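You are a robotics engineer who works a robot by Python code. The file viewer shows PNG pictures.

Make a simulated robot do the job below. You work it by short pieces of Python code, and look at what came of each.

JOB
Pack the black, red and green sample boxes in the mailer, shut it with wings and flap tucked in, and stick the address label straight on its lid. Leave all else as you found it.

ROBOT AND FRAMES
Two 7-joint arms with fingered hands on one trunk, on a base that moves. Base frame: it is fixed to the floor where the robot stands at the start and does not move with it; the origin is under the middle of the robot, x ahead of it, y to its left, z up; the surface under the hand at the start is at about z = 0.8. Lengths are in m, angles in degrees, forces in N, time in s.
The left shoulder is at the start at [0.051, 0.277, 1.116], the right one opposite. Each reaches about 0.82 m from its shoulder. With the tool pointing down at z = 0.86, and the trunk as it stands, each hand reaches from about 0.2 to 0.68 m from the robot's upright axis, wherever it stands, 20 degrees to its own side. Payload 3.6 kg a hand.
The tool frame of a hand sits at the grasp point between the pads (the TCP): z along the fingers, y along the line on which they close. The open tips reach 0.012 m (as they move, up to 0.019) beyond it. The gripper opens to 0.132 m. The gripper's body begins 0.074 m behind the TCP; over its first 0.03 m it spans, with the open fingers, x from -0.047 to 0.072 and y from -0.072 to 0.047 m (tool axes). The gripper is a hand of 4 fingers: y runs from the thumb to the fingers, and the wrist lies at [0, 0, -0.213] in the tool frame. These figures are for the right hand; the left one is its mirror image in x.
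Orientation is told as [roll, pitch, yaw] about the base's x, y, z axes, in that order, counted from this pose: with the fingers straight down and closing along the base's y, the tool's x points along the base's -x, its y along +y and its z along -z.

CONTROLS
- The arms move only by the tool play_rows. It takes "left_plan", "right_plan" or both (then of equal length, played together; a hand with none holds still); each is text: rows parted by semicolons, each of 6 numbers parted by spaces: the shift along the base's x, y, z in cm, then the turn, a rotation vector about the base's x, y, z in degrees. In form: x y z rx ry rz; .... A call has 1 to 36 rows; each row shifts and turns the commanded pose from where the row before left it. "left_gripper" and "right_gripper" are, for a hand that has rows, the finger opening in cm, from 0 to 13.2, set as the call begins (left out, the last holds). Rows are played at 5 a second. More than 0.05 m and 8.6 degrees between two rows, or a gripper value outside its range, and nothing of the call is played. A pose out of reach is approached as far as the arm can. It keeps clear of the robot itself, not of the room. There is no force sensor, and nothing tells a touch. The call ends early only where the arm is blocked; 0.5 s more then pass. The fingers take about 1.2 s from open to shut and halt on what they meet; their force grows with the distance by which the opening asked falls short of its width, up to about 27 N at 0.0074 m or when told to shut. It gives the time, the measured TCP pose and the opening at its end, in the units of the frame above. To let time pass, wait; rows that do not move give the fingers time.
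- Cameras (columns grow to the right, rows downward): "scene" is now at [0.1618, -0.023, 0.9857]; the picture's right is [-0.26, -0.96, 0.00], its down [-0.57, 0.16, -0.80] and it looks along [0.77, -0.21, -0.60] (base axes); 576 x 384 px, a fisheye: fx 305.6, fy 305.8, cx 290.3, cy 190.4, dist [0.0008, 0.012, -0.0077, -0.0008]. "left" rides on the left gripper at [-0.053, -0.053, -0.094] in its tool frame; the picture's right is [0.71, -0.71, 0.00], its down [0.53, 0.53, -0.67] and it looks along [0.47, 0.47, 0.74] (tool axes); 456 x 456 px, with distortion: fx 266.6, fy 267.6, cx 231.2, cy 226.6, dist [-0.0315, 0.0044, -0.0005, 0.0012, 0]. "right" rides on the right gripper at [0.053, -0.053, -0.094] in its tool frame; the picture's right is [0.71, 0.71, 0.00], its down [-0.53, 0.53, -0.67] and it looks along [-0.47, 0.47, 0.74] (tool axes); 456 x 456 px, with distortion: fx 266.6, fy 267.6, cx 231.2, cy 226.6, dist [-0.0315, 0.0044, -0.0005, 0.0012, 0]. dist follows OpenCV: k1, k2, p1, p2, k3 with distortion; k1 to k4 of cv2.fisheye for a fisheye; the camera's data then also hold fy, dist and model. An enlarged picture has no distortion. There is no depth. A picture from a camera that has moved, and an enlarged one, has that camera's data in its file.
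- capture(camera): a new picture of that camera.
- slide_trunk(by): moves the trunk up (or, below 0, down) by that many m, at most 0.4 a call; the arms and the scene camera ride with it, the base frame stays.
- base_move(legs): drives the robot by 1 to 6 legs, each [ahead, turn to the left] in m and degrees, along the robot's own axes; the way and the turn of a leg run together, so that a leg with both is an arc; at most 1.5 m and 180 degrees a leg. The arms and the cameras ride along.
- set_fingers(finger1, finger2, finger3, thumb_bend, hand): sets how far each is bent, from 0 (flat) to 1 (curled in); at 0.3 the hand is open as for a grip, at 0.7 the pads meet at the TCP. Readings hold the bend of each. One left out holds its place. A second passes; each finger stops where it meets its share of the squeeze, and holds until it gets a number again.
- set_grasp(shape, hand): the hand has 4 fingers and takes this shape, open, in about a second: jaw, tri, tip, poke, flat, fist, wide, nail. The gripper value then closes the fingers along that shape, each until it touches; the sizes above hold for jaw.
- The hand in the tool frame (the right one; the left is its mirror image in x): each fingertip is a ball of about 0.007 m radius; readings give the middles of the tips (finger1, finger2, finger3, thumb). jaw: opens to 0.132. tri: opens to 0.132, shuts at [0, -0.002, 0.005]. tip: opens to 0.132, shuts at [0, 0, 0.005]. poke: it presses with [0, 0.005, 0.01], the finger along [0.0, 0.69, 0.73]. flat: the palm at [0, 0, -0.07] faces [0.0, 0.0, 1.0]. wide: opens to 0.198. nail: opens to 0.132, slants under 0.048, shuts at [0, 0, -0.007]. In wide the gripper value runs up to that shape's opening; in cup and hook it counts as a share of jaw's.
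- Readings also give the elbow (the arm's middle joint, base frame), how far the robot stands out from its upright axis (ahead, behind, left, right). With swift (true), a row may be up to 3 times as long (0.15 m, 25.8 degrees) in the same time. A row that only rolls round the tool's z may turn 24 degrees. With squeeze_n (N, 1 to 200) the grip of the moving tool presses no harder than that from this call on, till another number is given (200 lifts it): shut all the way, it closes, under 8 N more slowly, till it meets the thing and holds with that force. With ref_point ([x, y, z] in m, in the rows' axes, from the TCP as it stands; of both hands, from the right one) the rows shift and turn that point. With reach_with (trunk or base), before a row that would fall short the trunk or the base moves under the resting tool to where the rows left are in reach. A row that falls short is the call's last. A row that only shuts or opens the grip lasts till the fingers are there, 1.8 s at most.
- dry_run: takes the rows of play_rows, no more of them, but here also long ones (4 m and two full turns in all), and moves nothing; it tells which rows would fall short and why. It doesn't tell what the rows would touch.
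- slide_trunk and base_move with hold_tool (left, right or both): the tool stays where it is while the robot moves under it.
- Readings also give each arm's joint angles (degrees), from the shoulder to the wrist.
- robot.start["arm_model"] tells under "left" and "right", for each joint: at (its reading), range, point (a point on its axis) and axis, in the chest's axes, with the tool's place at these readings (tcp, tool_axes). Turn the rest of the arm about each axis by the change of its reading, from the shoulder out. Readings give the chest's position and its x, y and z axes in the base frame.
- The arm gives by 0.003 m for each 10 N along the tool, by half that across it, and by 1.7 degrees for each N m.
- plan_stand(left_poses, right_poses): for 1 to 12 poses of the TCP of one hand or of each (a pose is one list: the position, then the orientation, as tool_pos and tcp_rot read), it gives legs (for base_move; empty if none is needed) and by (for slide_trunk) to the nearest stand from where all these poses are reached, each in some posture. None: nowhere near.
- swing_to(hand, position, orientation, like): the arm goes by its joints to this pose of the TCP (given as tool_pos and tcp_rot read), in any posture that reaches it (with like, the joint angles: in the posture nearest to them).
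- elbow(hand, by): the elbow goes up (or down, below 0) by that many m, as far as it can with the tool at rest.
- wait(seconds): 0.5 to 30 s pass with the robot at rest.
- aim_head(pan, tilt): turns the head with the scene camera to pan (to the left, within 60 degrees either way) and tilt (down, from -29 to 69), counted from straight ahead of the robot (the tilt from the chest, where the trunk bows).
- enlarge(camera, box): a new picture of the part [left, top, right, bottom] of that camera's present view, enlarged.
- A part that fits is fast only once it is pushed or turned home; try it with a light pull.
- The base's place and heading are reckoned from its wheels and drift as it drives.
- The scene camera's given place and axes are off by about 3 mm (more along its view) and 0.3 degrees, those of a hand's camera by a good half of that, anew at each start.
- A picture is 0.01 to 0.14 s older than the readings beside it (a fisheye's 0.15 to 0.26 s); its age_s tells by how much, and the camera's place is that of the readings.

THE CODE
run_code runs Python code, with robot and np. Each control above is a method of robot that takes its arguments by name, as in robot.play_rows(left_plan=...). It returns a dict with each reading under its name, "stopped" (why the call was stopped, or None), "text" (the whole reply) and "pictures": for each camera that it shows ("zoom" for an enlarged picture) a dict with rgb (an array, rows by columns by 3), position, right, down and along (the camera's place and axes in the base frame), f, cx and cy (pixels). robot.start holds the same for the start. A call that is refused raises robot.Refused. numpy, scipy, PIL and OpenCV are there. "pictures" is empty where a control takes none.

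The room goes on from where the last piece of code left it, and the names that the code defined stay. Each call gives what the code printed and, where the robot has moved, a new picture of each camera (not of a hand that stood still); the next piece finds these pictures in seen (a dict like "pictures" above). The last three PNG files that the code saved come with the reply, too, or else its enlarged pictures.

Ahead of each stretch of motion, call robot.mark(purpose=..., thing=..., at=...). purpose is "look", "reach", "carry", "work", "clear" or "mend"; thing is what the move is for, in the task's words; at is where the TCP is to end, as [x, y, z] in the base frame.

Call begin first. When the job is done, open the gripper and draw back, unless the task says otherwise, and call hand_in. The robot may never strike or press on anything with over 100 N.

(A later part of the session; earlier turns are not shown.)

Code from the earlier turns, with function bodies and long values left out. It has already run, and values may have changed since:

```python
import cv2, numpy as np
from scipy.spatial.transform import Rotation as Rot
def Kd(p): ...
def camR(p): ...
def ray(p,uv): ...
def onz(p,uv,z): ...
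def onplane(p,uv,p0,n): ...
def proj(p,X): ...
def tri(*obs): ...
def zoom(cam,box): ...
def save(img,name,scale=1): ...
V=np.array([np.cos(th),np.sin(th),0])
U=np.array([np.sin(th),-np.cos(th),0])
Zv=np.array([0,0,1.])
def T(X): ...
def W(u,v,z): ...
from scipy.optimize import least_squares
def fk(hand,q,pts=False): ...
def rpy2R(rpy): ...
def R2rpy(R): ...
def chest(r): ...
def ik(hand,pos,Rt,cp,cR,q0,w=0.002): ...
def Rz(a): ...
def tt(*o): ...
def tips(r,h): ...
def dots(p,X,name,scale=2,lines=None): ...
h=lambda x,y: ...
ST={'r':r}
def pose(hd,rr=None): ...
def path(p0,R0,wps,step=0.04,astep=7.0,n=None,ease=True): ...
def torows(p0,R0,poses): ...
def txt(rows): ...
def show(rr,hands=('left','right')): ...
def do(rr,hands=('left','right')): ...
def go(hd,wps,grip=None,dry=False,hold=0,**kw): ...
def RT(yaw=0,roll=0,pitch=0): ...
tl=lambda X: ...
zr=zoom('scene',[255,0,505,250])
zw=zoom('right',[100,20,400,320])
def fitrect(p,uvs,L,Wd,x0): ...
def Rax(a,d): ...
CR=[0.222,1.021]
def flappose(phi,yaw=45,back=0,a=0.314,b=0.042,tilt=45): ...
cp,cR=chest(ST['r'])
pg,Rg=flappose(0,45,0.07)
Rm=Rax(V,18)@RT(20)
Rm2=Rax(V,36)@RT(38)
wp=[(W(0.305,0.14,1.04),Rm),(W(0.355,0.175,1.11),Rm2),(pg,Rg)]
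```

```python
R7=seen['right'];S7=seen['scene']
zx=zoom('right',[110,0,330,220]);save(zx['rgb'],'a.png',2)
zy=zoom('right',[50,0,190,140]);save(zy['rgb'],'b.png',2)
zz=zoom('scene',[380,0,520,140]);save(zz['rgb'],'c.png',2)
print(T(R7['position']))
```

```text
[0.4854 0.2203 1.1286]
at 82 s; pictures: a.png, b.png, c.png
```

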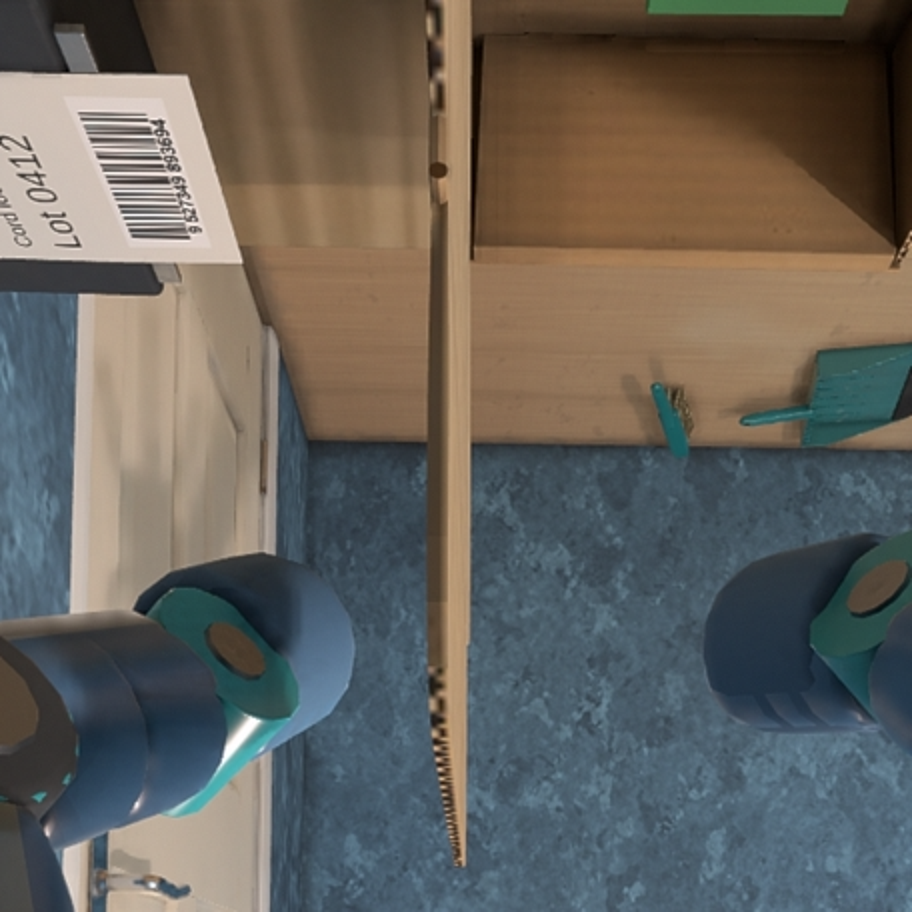

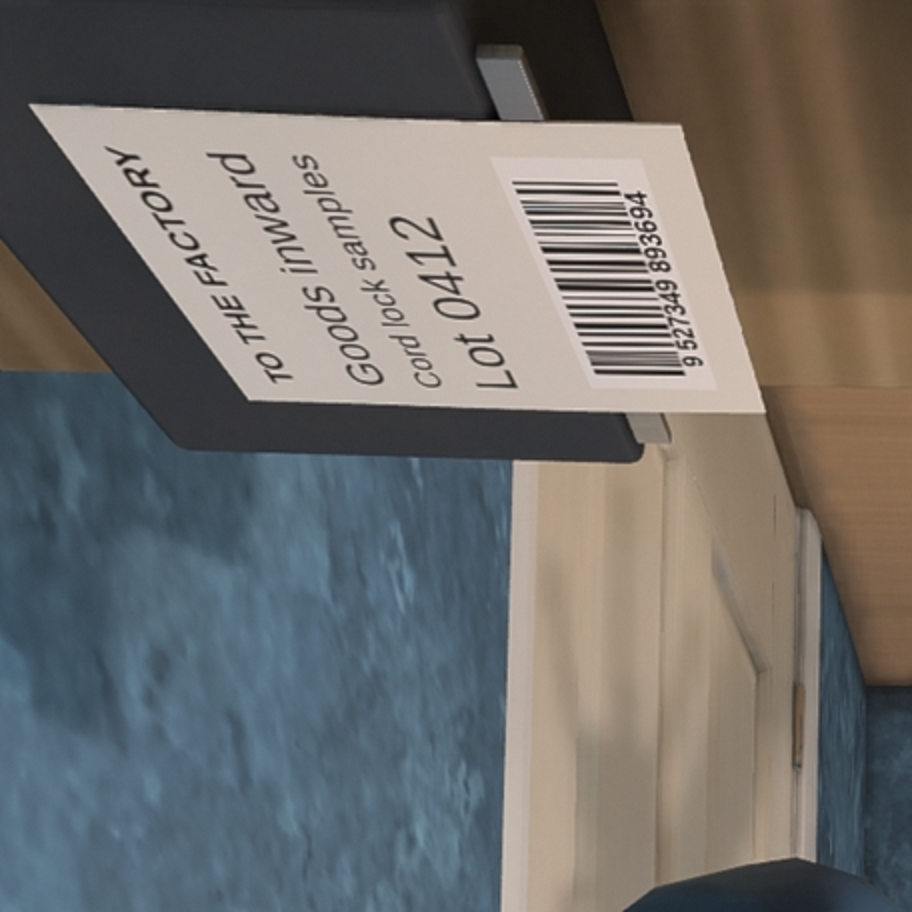

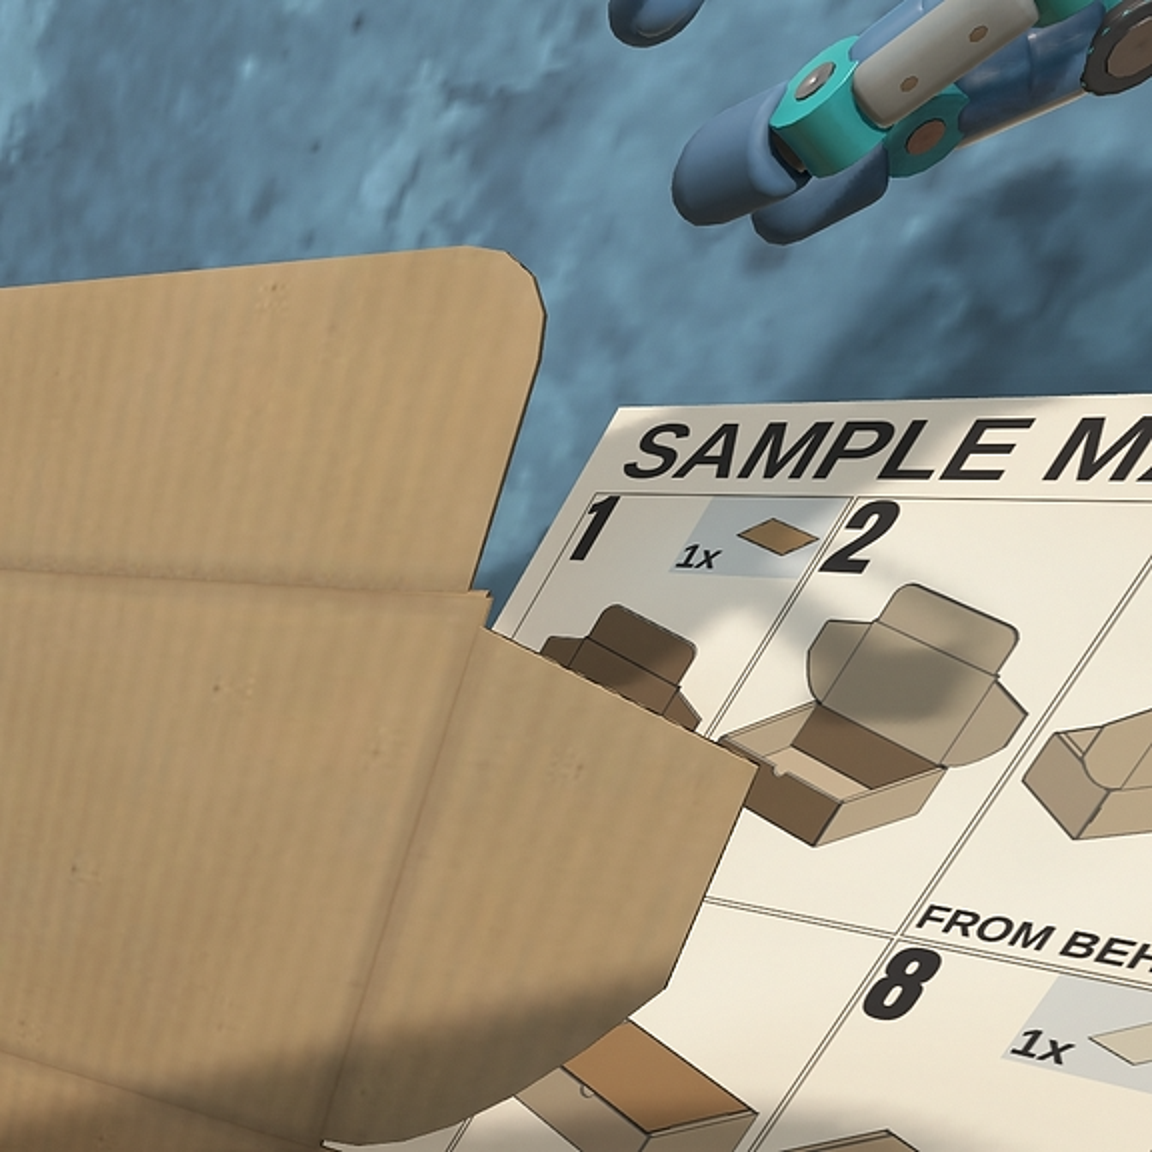

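```python
for uv in [(438,203),(438,600),(437,670)]: print('edge',T(onplane(zx,h(*uv),W(0.336,0,0),U)))
print('far top corner',T(onplane(zx,h(460,866),W(0.16,0,0),U)))
print('crease end',tt((zz,h(491,592)),(zx,h(438,203))),tt((zz,h(486,627)),(zx,h(438,115))))
for n,uv in dict(crease_end=(490,592),flap_root=(470,590),side_top=(541,362),corner=(545,315),c2=(510,255),top=(465,247),wing0=(485,627),wing1=(757,765),wing2=(667,987),w3=(560,1075),w4=(460,1122),w5=(380,1142),hinge=(323,1143)).items():
    print(n,T(onplane(zz,h(*uv),W(0,0.2265,0),V)))
print('left wall',[T(onz(zx,h(*uv),0.879)) for uv in [(475,260),(893,269),(475,249),(893,255)]])
print('label',[T(onz(zy,h(*uv),0.875)) for uv in [(29,103),(681,125),(766,413),(249,401)]])
dots(zz,tips(ST['r'],'right'),'a.png',1)
```

```text
edge [0.336  0.2304 1.0144]
edge [0.336  0.2299 1.0728]
edge [0.336  0.23   1.0828]
far top corner [0.16   0.234  1.0892]
crease end (array([0.3472, 0.2297, 1.0226]), [0.3, 0.3]) (array([0.3495, 0.2294, 1.0141]), [1.1, 1.1])
crease_end [0.3482 0.2265 1.0225]
flap_root [0.3437 0.2265 1.0227]
side_top [0.3442 0.2265 1.0677]
corner [0.3421 0.2265 1.0763]
c2 [0.3314 0.2265 1.0877]
top [0.3214 0.2265 1.0898]
wing0 [0.3494 0.2265 1.0151]
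wing1 [0.4127 0.2265 0.9917]
wing2 [0.4134 0.2265 0.9418]
w3 [0.3992 0.2265 0.9155]
w4 [0.381  0.2265 0.8969]
w5 [0.3634 0.2265 0.8853]
hinge [0.3488 0.2265 0.8803]
left wall [array([0.1325, 0.2314, 0.879 ]), array([0.1289, 0.0882, 0.879 ]), array([0.1379, 0.2313, 0.879 ]), array([0.1359, 0.0907, 0.879 ])]
label [array([0.2049, 0.4234, 0.875 ]), array([0.201, 0.309, 0.875]), array([0.1248, 0.3122, 0.875 ]), array([0.128 , 0.4271, 0.875 ])]
at 82 s; pictures: a.png
```

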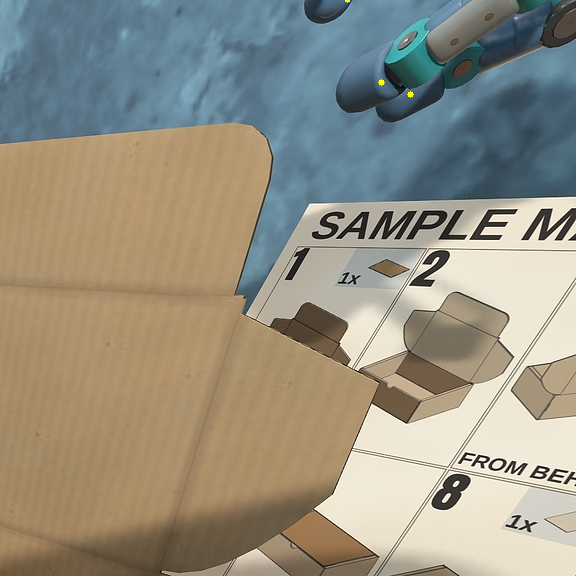

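```python
CR=[0.2305,1.022]
Um=Rz(-1)@U
def flappose(phi,yaw=45,back=0,a=0.319,b=0.042,tilt=45):
    R0=Rz(-1)@Rax(V,tilt)@RT(yaw)
    Rr=Rax(Um,phi);G=W(a,CR[0],CR[1])+Rr@(b*Zv);R=Rr@R0
    return G-R[:,2]*(0.005+back),R
go('right',[flappose(0,back=0.04),flappose(0)],step=0.025)
do(robot.play_rows(right_plan='0 0 0 0 0 0',right_gripper=0.8),('right',))
a_=zoom('scene',[380,0,520,140])
```

```text
right T [0.3201 0.232  1.0668] rpyT [ 35.5 -29.8  34.1] gap 0.0553 q [60.6, 59.7, -37.1, 103.3, 77.8, -66.0, -35.1] elbow [0.744 0.243 1.122]
   tips [[0.0346, 0.0, 0.0053], [0.0002, 0.034, 0.0053], [-0.0337, 0.0005, 0.0054], [-0.0003, -0.0339, 0.0052]] bend [0.53, 0.54, 0.54, 0.53]
clock 83.5 stopped None robot [ 0.5972 -0.3033] 95.8 chest z 1.1521
["right joints allow a turn about the tool's z of: [240.0, -140.0]"]
right T [0.3203 0.232  1.0668] rpyT [ 35.5 -29.7  34.1] gap 0.01 q [60.6, 59.7, -37.0, 103.3, 77.8, -66.0, -35.1] elbow [0.744 0.243 1.122]
   tips [[0.0091, -0.0002, 0.0042], [-0.0004, 0.0092, 0.0034], [-0.0089, -0.0005, 0.0027], [0.0002, -0.0088, 0.0041]] bend [0.7, 0.7, 0.7, 0.67]
clock 85.0 stopped None robot [ 0.5972 -0.3033] 95.8 chest z 1.1521
["right joints allow a turn about the tool's z of: [240.0, -140.0]"]
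at 85 s; pictures: scene, right, 097_zoom.png
```

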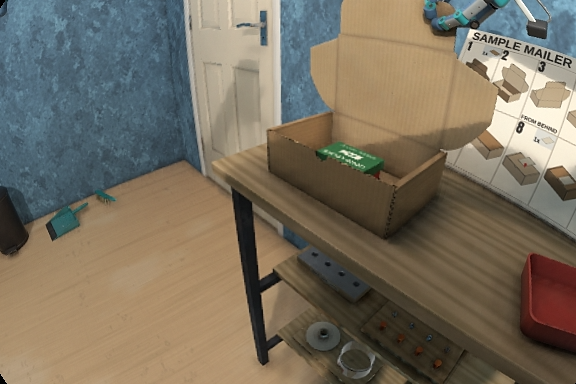

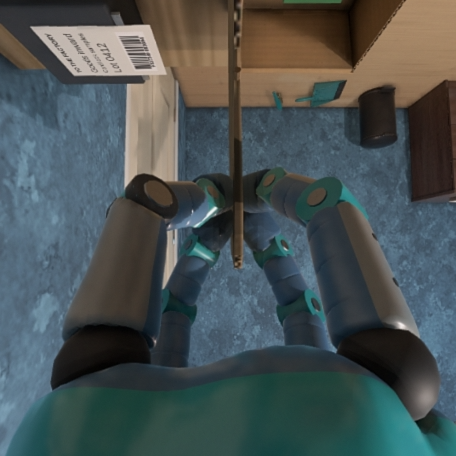

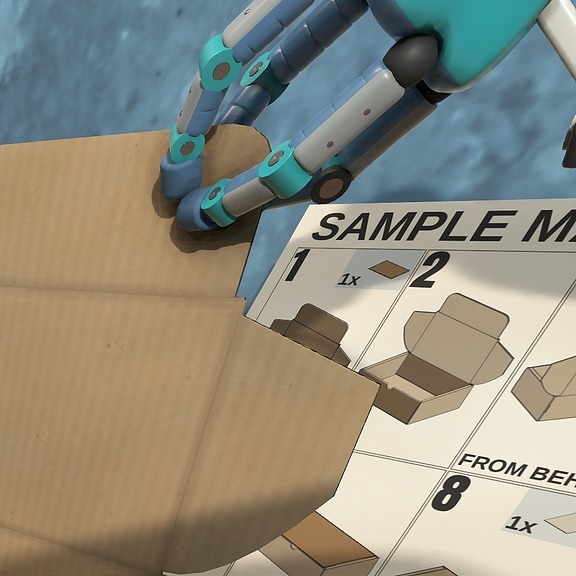

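```python
robot.mark(purpose='work',thing='mailer flap',at=list(flappose(125)[0]))
go('right',[flappose(a) for a in range(10,71,10)],astep=6.5)
a_=zoom('scene',[270,0,530,260])
```

```text
right T [0.3232 0.184  1.0399] rpyT [-64.4 -56.8 113.9] gap 0.0098 q [64.9, 50.8, -69.1, 128.4, -0.5, -90.8, -30.6] elbow [0.691 0.23  1.099]
   tips [[0.0091, -0.0002, 0.0042], [0.0004, 0.0067, 0.0021], [-0.0112, 0.0001, 0.0035], [0.0002, -0.0088, 0.0041]] bend [0.69, 0.71, 0.68, 0.67]
clock 88.1 stopped None robot [ 0.5972 -0.3033] 95.8 chest z 1.1515
["right joints allow a turn about the tool's z of: [210.0, -210.0]"]
at 88 s; pictures: scene, right, 100_zoom.png
```

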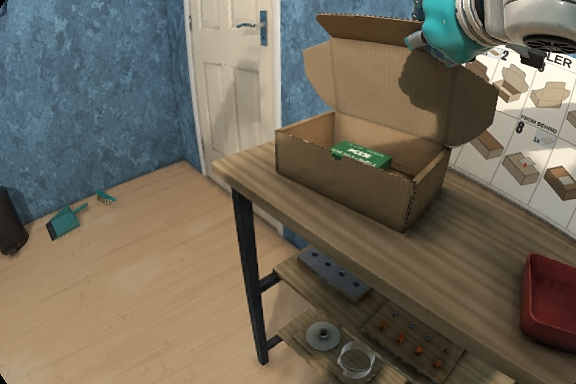

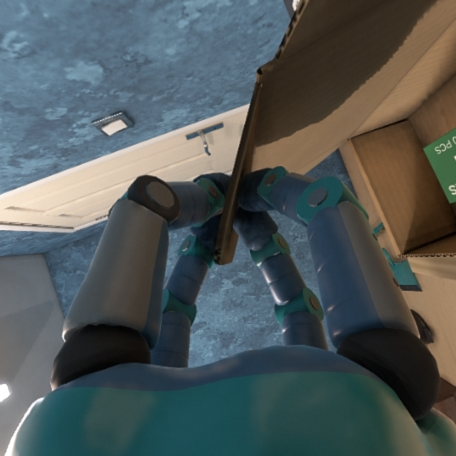

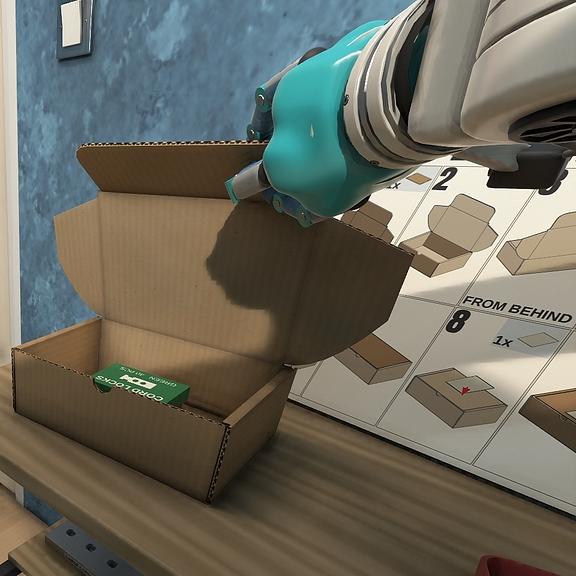

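```python
S8=seen['scene'];R8=seen['right']
b1=zoom('scene',[265,90,465,240]);save(b1['rgb'],'a.png',2)
b2=zoom('scene',[290,0,450,160]);save(b2['rgb'],'b.png',2)
save(R8['rgb'],'c.png',2)
```

```text
at 88 s; pictures: a.png, b.png, c.png
```

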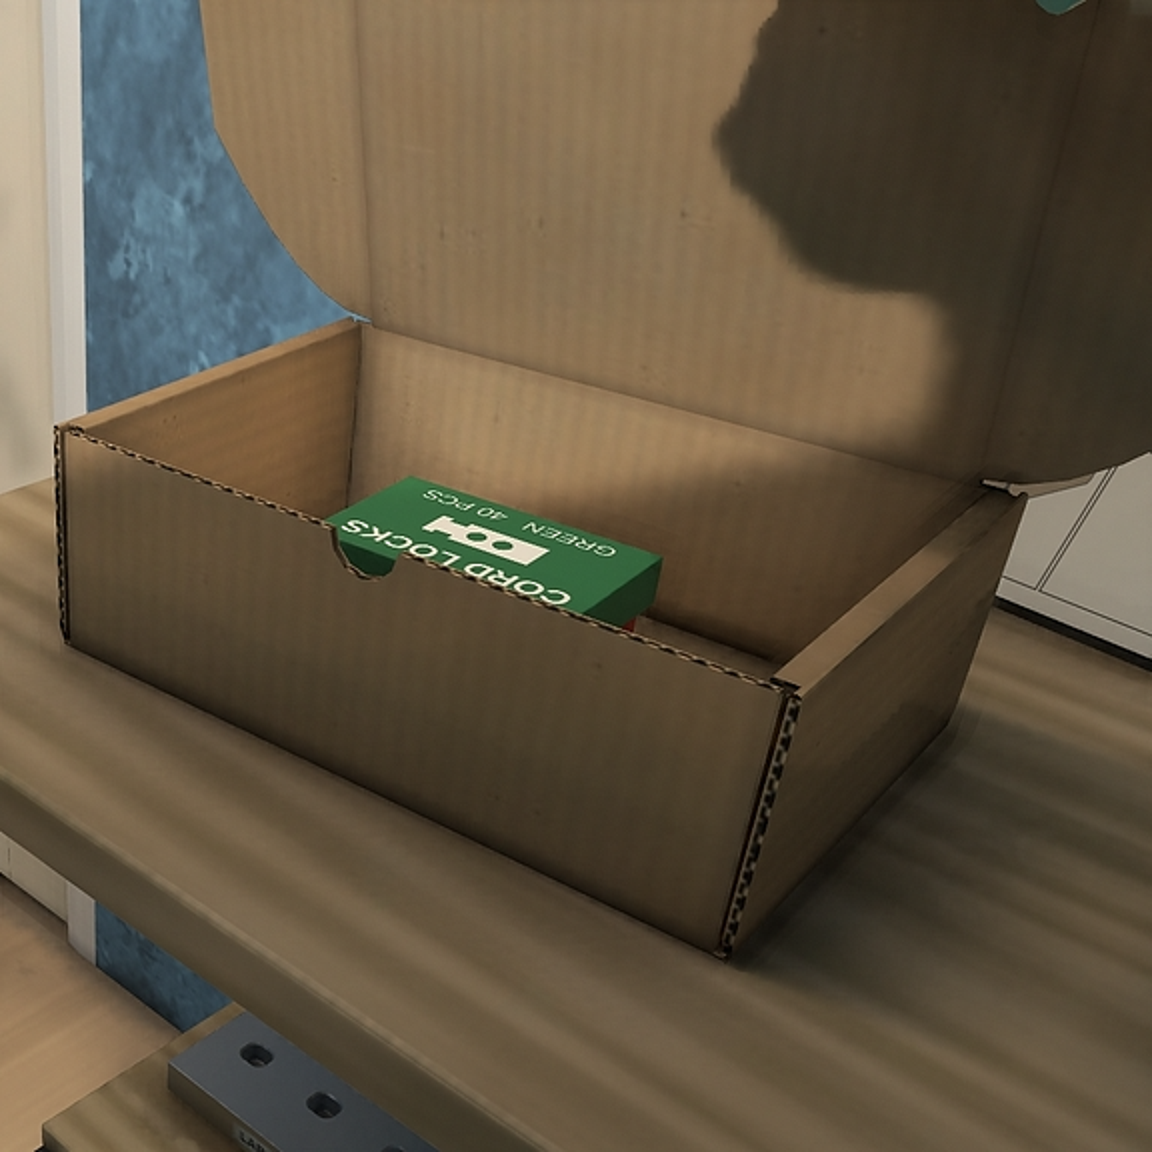

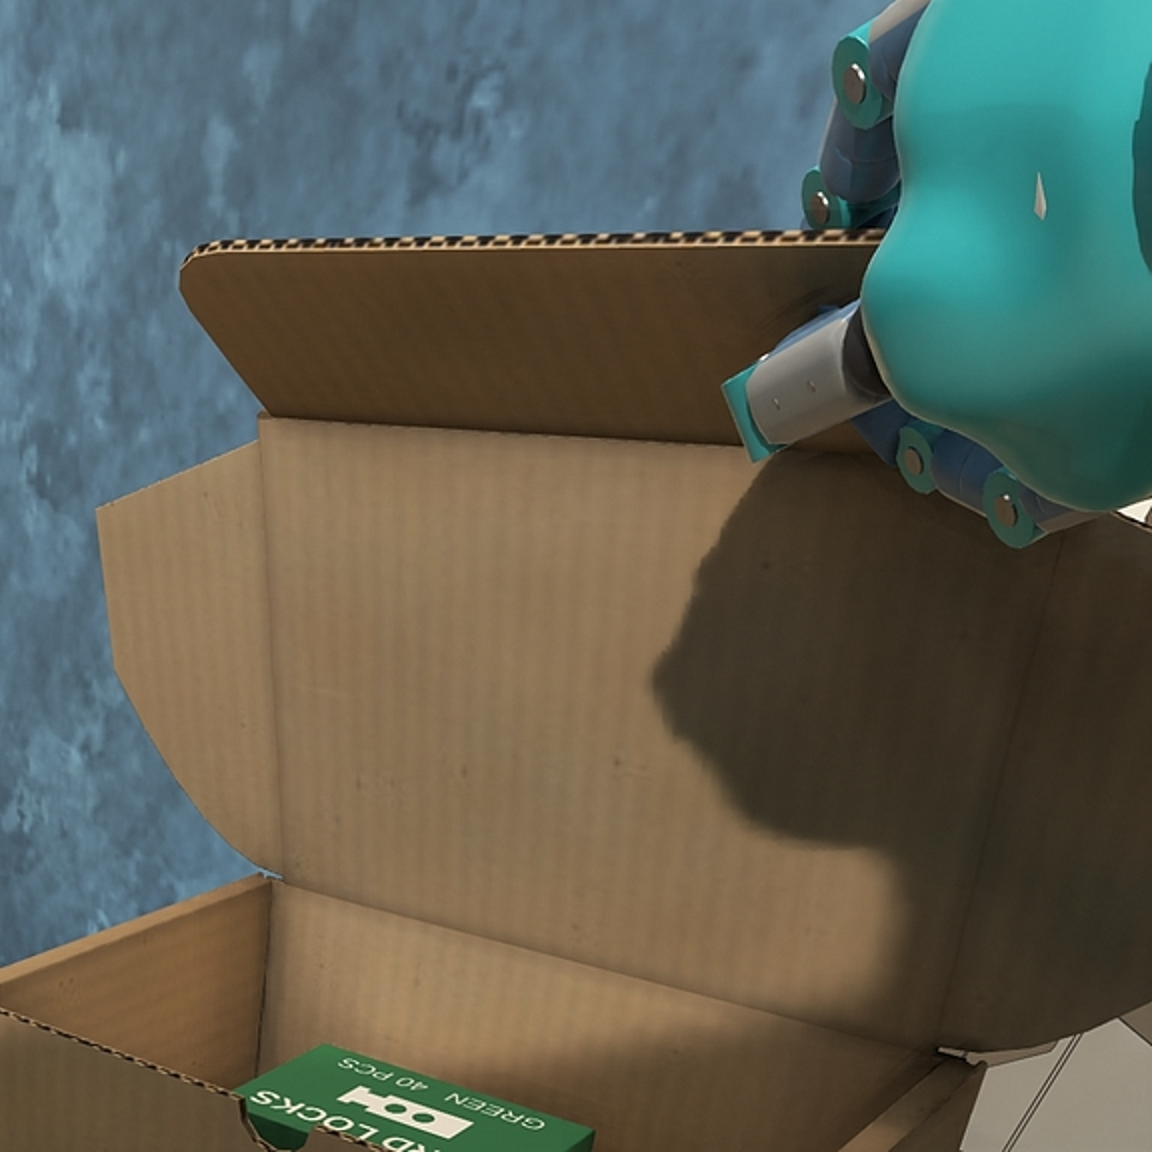

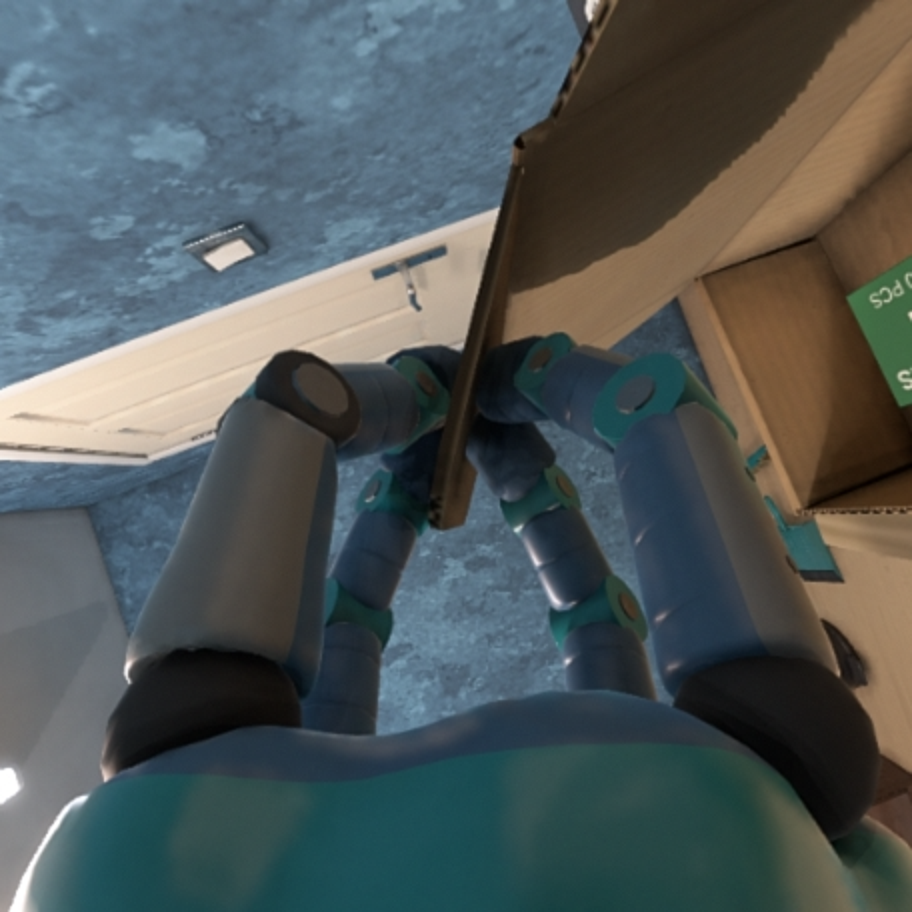

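```python
DIM=dict(Wo=0.229,D=0.148,H=0.879,Z0=0.801,Wl=0.209,Ll=0.143,wd=0.064,s1=0.1115,s2=0.0615,Lf=0.068,Wf=0.199,Hh=0.880,tw=0.009)
def mframe(st):
    Rm=np.array([U,V,Zv]).T@Rz(st['yaw']);return W(st['u'],st['v'],0),Rm
def Rx(d): return Rax([1,0,0],d)
def lidpt(st,x,s_,n=0,D=None):
    D=D or DIM;return np.array([0,0,D['Hh']])+Rx(st['b'])@np.array([x,n,s_])
def wingpt(st,sg,d,s_,n=0,D=None):
    D=D or DIM;g=np.radians(st['gR'] if sg>0 else st['gL'])
    return lidpt(st,sg*(D['Wl']/2+d*np.cos(g)+n*np.sin(g)),s_,-d*np.sin(g)+n*np.cos(g),D)
def flappt(st,x,e,n=0,D=None):
    D=D or DIM;f=np.radians(st['f'])
    return lidpt(st,x,D['Ll']+e*np.cos(f)+n*np.sin(f),-e*np.sin(f)+n*np.cos(f),D)
def M2W(st,x): o,Rm=mframe(st);return o+Rm@np.array(x,float)
def W2M(st,X): o,Rm=mframe(st);return Rm.T@(np.array(X)-o)
def kp(st,D=None):
    D=D or DIM;K={}
    for n,sg in(('L',-1),('R',1)):
        K['F'+n]=[sg*D['Wo']/2,-D['D'],D['H']];K['B'+n]=[sg*D['Wo']/2,0,D['H']]
        K['Fi'+n]=[sg*(D['Wo']/2-D['tw']),-D['D']+0.003,D['H']];K['Bi'+n]=[sg*(D['Wo']/2-D['tw']),0,D['H']]
        K['Fb'+n]=[sg*(D['Wo']/2-0.001),-D['D']+0.001,D['Z0']];K['Bb'+n]=[sg*D['Wo']/2,0,D['Z0']]
        K['h'+n]=lidpt(st,sg*D['Wl']/2,0,0,D);K['c'+n]=lidpt(st,sg*D['Wl']/2,D['Ll'],0,D)
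        K['w0'+n]=wingpt(st,sg,0,D['Ll']-0.0075,0,D);K['w1'+n]=wingpt(st,sg,D['wd'],D['s1'],0,D);K['w2'+n]=wingpt(st,sg,D['wd'],D['s2'],0,D)
        K['w3'+n]=wingpt(st,sg,0.050,0.035,0,D);K['w4'+n]=wingpt(st,sg,0.032,0.0165,0,D);K['w5'+n]=wingpt(st,sg,0.0145,0.005,0,D)
        K['f0'+n]=flappt(st,sg*D['Wf']/2,0,0,D);K['f1'+n]=flappt(st,sg*D['Wf']/2,D['Lf']-0.022,0,D);K['f2'+n]=flappt(st,sg*(D['Wf']/2-0.022),D['Lf'],0,D)
        K['fc'+n]=flappt(st,sg*(D['Wf']/2-0.0064),D['Lf']-0.0064,0,D)
    return {k:M2W(st,v) for k,v in K.items()}
EDG=[('FL','FR'),('FbL','FbR'),('hL','hR'),('cL','cR'),('f2L','f2R')]+[(a+n,b+n) for n in 'LR' for a,b in [('F','B'),('Fi','Bi'),('F','Fb'),('B','Bb'),('Fb','Bb'),('h','c'),('w0','w1'),('w1','w2'),('w2','w3'),('w3','w4'),('w4','w5'),('w5','h'),('f0','f1'),('f1','fc'),('fc','f2')]]
CAL={'scene':np.zeros(6),'right':np.zeros(6),'left':np.zeros(6)}
def cal(p,name,x=None):
    x=CAL[name] if x is None else x;q=dict(p);R=camR(p)
    q['position']=np.array(p['position'])+R@x[:3]/1000;R2_=R@Rot.from_rotvec(np.radians(x[3:])).as_matrix()
    q['right'],q['down'],q['along']=R2_.T;return q
def overlay(p,name,st,fn,scale=2):
    K=kp(st);ks=list(K);dots(cal(p,name),np.array([K[k] for k in ks]),fn,scale,[(ks.index(a),ks.index(b)) for a,b in EDG])
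obsA=[(zr,'scene',{'FL':h(54,699),'FR':h(503,884),'BR':h(702,762),'BiL':h(277,636),'FbL':h(63,839),'FbR':h(464,1067),'BbR':h(654,915),'cL':h(311,331),'cR':h(793,355),'w1L':h(207,394),'w2L':h(203,497),'w1R':h(984,479),'w2R':h(920,640),'hR':h(674,752),'f0R':h(780,354)}),
      (zx,'right',{'cR':h(446,203),'FL':h(893,269),'BL':h(472,260),'FiL':h(893,255),'w0R':h(446,115)}),
      (zw,'right',{'BL':h(478,896),'BiL':h(472,878)})]
obsB=[(b1,'scene',{'FL':h(55,426),'FR':h(803,699),'BR':h(1027,494),'BiL':h(361,322),'FbL':h(64,641),'FbR':h(730,962),'BbR':h(949,720),'hR':h(984,483),'w2L':h(215,126)}),
      (b2,'scene',{'cL':h(258,417),'w1L':h(97,510),'fcL':h(183,266),'f0L':h(273,416)}),
      (R8,'right',{'cR':h(523,143),'FL':h(786,523),'BiL':h(701,279)})]
stA=dict(u=0.24,v=0.23,yaw=-1,b=0,f=0,gL=0,gR=0);stB=dict(u=0.24,v=0.23,yaw=6,b=3,f=60,gL=0,gR=0)
dk=['Wo','D','H','Z0','Wl','Ll','wd','s1','s2','Wf','Hh'];sk=list(stA)
def unpack(x):
    D=dict(DIM);D.update(zip(dk,x[:11]));return D,dict(zip(sk,x[11:18])),dict(zip(sk,x[18:25])),{'scene':x[25:31],'right':x[31:37]}
def res(x):
    D,A,B,cl=unpack(x);e=[]
    for st,obs in((A,obsA),(B,obsB)):
        K=kp(st,D)
        for p,n,pts in obs:
            q=cal(p,n,cl[n])
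            for k,uv in pts.items():
                dist=np.linalg.norm(K[k]-q['position']);e+=list((proj(q,K[k])[0]-uv)*dist/p['f']*1000/0.8)
    e+=list(cl['scene']/[3,3,4,.3,.3,.3])+list(cl['right']/[1.7,1.7,2,.17,.17,.17])
    e+=[(D[k]-DIM[k])/0.003 for k in dk]+[A['f']/2,B['gR']/2,A['gR']/2,(cl['right'][0]+2.2)/0.5]
    return np.array(e)
x0=np.r_[[DIM[k] for k in dk],[stA[k] for k in sk],[stB[k] for k in sk],np.zeros(12)]
so=least_squares(res,x0,loss='soft_l1',x_scale='jac');D_,A_,B_,cl=unpack(so.x)
rd=lambda d:{k:round(float(v),4) for k,v in d.items()}
print(rd(D_),rd(A_),rd(B_),cl,sep='\n');print(so.fun.round(1))
```

```text
{'Wo': 0.2319, 'D': 0.147, 'H': 0.8773, 'Z0': 0.8032, 'Wl': 0.2083, 'Ll': 0.1416, 'wd': 0.0647, 's1': 0.1114, 's2': 0.0617, 'Lf': 0.068, 'Wf': 0.1986, 'Hh': 0.8777, 'tw': 0.009}
{'u': 0.2445, 'v': 0.2316, 'yaw': -1.2204, 'b': -0.2811, 'f': 0.0, 'gL': -0.3405, 'gR': 1.6235}
{'u': 0.2453, 'v': 0.2465, 'yaw': 3.7332, 'b': 11.9701, 'f': 44.2458, 'gL': -0.558, 'gR': 0.0}
{'scene': array([ 1.3776, -1.557 ,  3.4137, -0.2219,  0.1471,  0.3451]), 'right': array([-2.0085, -1.0275,  0.399 , -0.1324,  0.32  , -0.1529])}
[ 0.1 -1.4  0.4  2.5  0.2 -0.3  2.  -0.4  0.6 -0.8 -0.5 -1.2 -1.3  1.3 -1.9  1.2  1.   0.2 -0.2  0.8  0.2 -0.1  1.2 -0.2 -0.7 -0.5 -0.6 -0.1 -0.4  0.3 -0.2
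 -6.7  0.5  1.8 -1.4  0.9  1.3 -0.3 -0.1  0.   3.7 -2.1 -1.5  0.7 -1.   1.   0.5 -0.3 -0.2  0.4  1.1  1.  -0.1  0.4  0.3 -1.6  0.4  1.5 -1.  -0.4 -0.   0.5
  0.4 -1.7  0.2 -0.1 -0.8 -0.3  0.  -1.  -0.2  0.9  5.  -4.  -3.   0.2  0.5 -0.5  0.9 -0.7  0.5  1.2 -1.2 -0.6  0.2 -0.8  1.9 -0.9  1.  -0.3 -0.6  0.7 -0.2
 -0.5  0.2 -0.   0.1 -0.1 -0.8  0.   0.   0.8  0.4]
at 88 s; pictures: none, as the robot has not moved
```

```python
CAL['scene']=cl['scene'];CAL['right']=cl['right'];DIM.update(D_);st=dict(B_)
overlay(S8,'scene',st,'a.png')
p,R=pose('right');G=p+R[:,2]*0.004
gm=W2M(st,G);print('pin in mailer frame',gm)
cm=lidpt(st,0,DIM['Ll']);dv=gm-cm;print('e',np.hypot(dv[1],dv[2]),'abs angle',np.degrees(np.arctan2(-dv[1],dv[2])))
o,Rm=mframe(st);Xm=Rm[:,0]
e0=np.hypot(dv[1],dv[2]);a0=np.degrees(np.arctan2(-dv[1],dv[2]))
wp=[]
for t in np.linspace(0,1,8)[1:]:
    b=st['b']+(5-st['b'])*min(1,t*1.5);ab=a0+(132-a0)*t
    s2=dict(st,b=b,f=ab-b);Gp=M2W(s2,flappt(s2,gm[0],e0))
    hand=70+(122-70)*t**1.3
    Rn=Rz(4.7*min(1,t*2))@flappose(hand)[1]
    wp.append((Gp-Rn[:,2]*0.004,Rn));print(T(wp[-1][0]),round(b),round(ab),round(hand),'wrist',T(wp[-1][0]-Rn[:,2]*0.213))
go('right',wp,dry=True,astep=5,step=0.008)
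```

```text
pin in mailer frame [ 0.0711 -0.0646  1.039 ]
e 0.04191782753623814 abs angle 57.15336597674252
[0.3232 0.184  1.0335] 10 68 74 wrist [0.4747 0.0401 1.0747]
[0.3232 0.1854 1.0264] 9 79 80 wrist [0.4781 0.0415 1.052 ]
[0.3231 0.1883 1.0188] 7 89 87 wrist [0.4814 0.046  1.0259]
[0.3228 0.1926 1.011 ] 6 100 95 wrist [0.4828 0.0526 0.9976]
[0.3225 0.1971 1.0033] 5 111 104 wrist [0.4823 0.0608 0.968 ]
[0.3223 0.2007 0.9959] 5 121 113 wrist [0.4816 0.0716 0.9381]
[0.322  0.2056 0.9892] 5 132 122 wrist [0.4805 0.0878 0.9094]
12 every row is in reach
right fingertips at the last pose, as now bent (base frame): [[0.759, -0.212, 0.986], [0.748, -0.215, 0.982], [0.741, -0.219, 0.993], [0.755, -0.218, 0.997]]
at 88 s; pictures: scene, a.png
```

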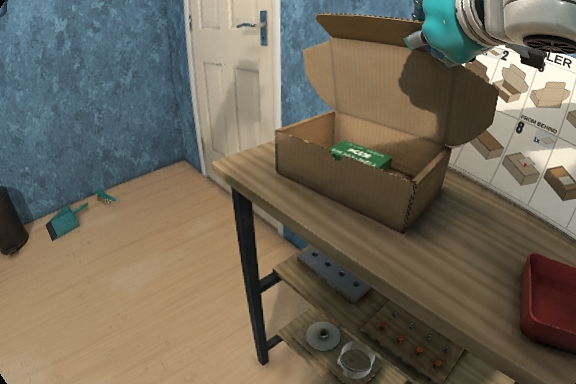

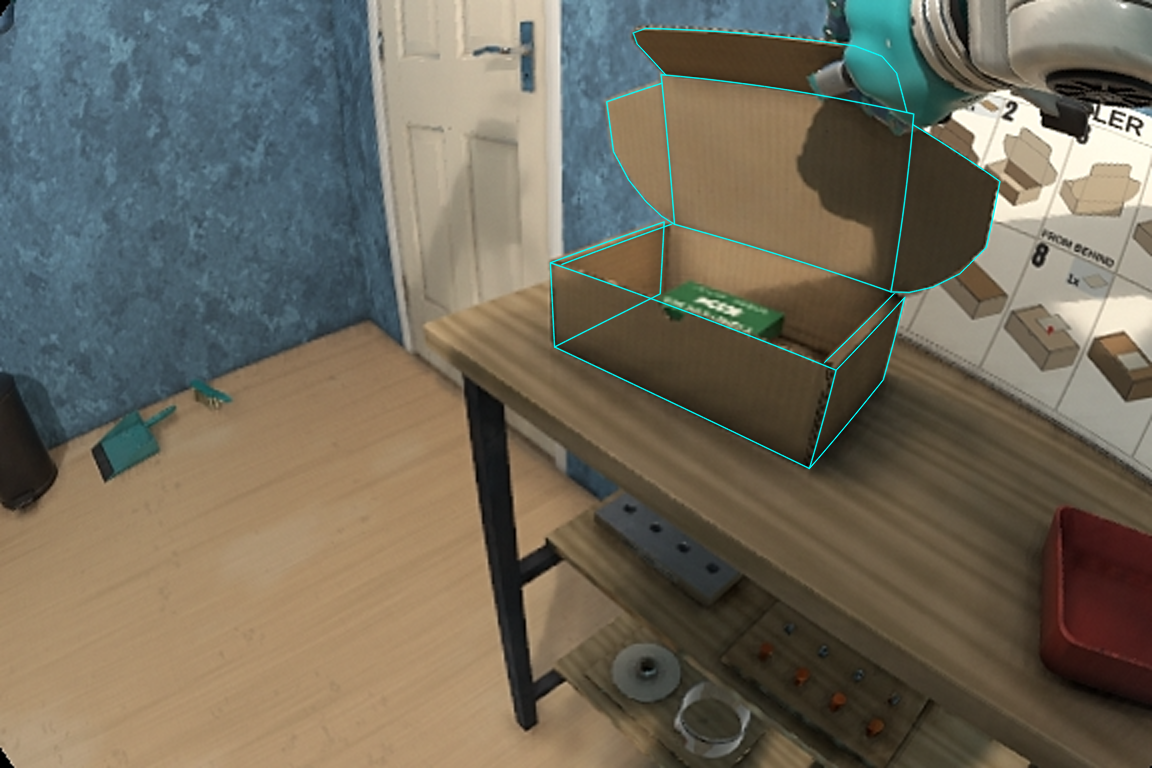

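```python
def handpts(p,R,r=0.009,hd='right'):
    out=[];sx=1 if hd=='right' else -1
    t=(r-0.009)/(0.06-0.009)
    prof=[(0.037,-0.076),(0.042+0.016*t,-0.038-0.003*t),(0.024+0.035*t,-0.012),(r,0.004)]
    for d in[(1,0),(0,1),(-1,0),(0,-1)]:
        for rr,z in prof: out.append(p+R@np.array([d[0]*rr,d[1]*rr,z]))
    out.append(p+R@np.array([sx*0.053,-0.053,-0.094]));out.append(p+R@np.array([sx*0.066,-0.066,-0.12]))
    return np.array(out)
s2=dict(st,b=5)
for k in(4,6):
    X=np.array([W2M(s2,x) for x in handpts(*wp[k])]);L=(X-[0,0,DIM['Hh']])@Rx(5)
    print(k,'nearest to lid plane',L[np.argmax(L[:,1])],'camera',L[-2:].round(3).tolist())
go('right',wp[:6],astep=5,step=0.008)
a_=zoom('scene',[260,0,520,260])
```

```text
4 nearest to lid plane [ 0.0756 -0.035   0.1247] camera [[0.193, -0.057, 0.128], [0.225, -0.062, 0.127]]
6 nearest to lid plane [ 0.0944 -0.0252  0.1016] camera [[0.193, -0.048, 0.109], [0.225, -0.053, 0.107]]
right T [0.3215 0.2007 0.9985] rpyT [-107.8  -27.1  149.3] gap 0.0106 q [61.0, 48.8, -91.5, 112.8, -47.4, -86.9, -37.1] elbow [0.695 0.219 1.067]
   tips [[0.0078, 0.0003, 0.0034], [0.0001, 0.009, 0.0029], [-0.0082, -0.0006, 0.0024], [0.0002, -0.0088, 0.0041]] bend [0.7, 0.7, 0.7, 0.67]
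clock 90.8 stopped None robot [ 0.5972 -0.3033] 95.8 chest z 1.1515
["right joints allow a turn about the tool's z of: [320.0, -180.0]"]
at 91 s; pictures: scene, right, 107_zoom.png
```

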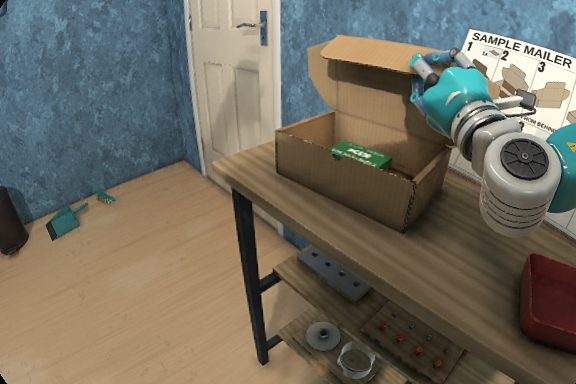

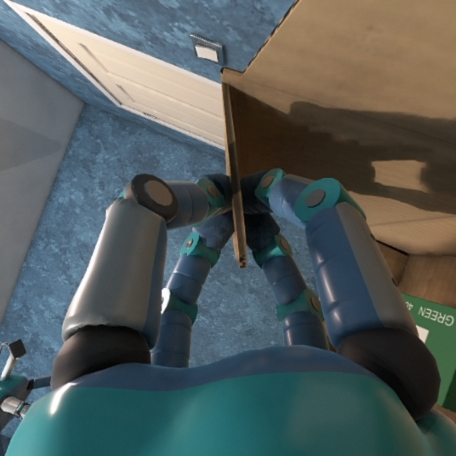

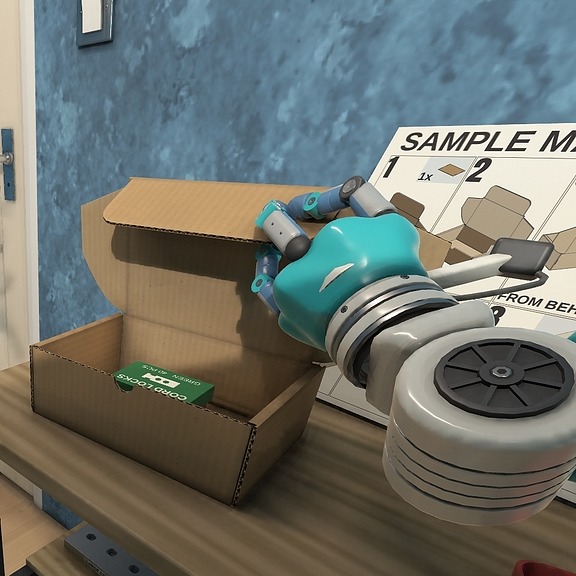

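```python
def pinpose(b,ab,hand,du=0):
    s2=dict(st,b=b,f=ab-b);Gp=M2W(s2,flappt(s2,gm[0]+du,e0));Rn=Rz(4.7)@flappose(hand)[1]
    return Gp-Rn[:,2]*0.004,Rn
go('right',[pinpose(5,132,118),pinpose(5,144,123)],astep=4,step=0.006,hold=2)
b3=zoom('scene',[260,0,520,260]);save(b3['rgb'],'a.png',2)
robot.mark(purpose='clear',thing='mailer flap',at=list(pinpose(5,116,108,0.06)[0]))
go('right',[pinpose(5,130,116),pinpose(5,116,108)],grip=5.0,astep=5,step=0.008,hold=1)
b4=zoom('scene',[260,0,520,260]);save(b4['rgb'],'b.png',2)
```

```text
right T [0.3217 0.2116 0.986 ] rpyT [-114.9  -18.3  152.3] gap 0.0111 q [60.0, 47.2, -95.1, 103.9, -58.0, -86.7, -35.6] elbow [0.692 0.217 1.053]
   tips [[0.0078, 0.0003, 0.0034], [0.0007, 0.0096, 0.0044], [-0.0082, -0.0006, 0.0024], [-0.0006, -0.0101, 0.0047]] bend [0.7, 0.7, 0.7, 0.67]
clock 92.7 stopped None robot [ 0.5972 -0.3033] 95.8 chest z 1.1511
["right joints allow a turn about the tool's z of: [220.0, -170.0]"]
right T [0.3222 0.1997 0.9927] rpyT [-103.4  -31.5  147.3] gap 0.0482 q [60.6, 49.2, -89.8, 115.1, -42.6, -86.0, -35.9] elbow [0.699 0.222 1.067]
   tips [[0.0171, 0.0006, 0.0011], [0.0002, 0.0179, 0.0012], [-0.0279, 0.0006, 0.0023], [-0.0001, -0.0307, 0.0034]] bend [0.66, 0.65, 0.58, 0.54]
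clock 94.4 stopped None robot [ 0.5972 -0.3033] 95.8 chest z 1.1531
["right joints allow a turn about the tool's z of: [310.0, -180.0]"]
at 95 s; pictures: scene, right, a.png, b.png
```

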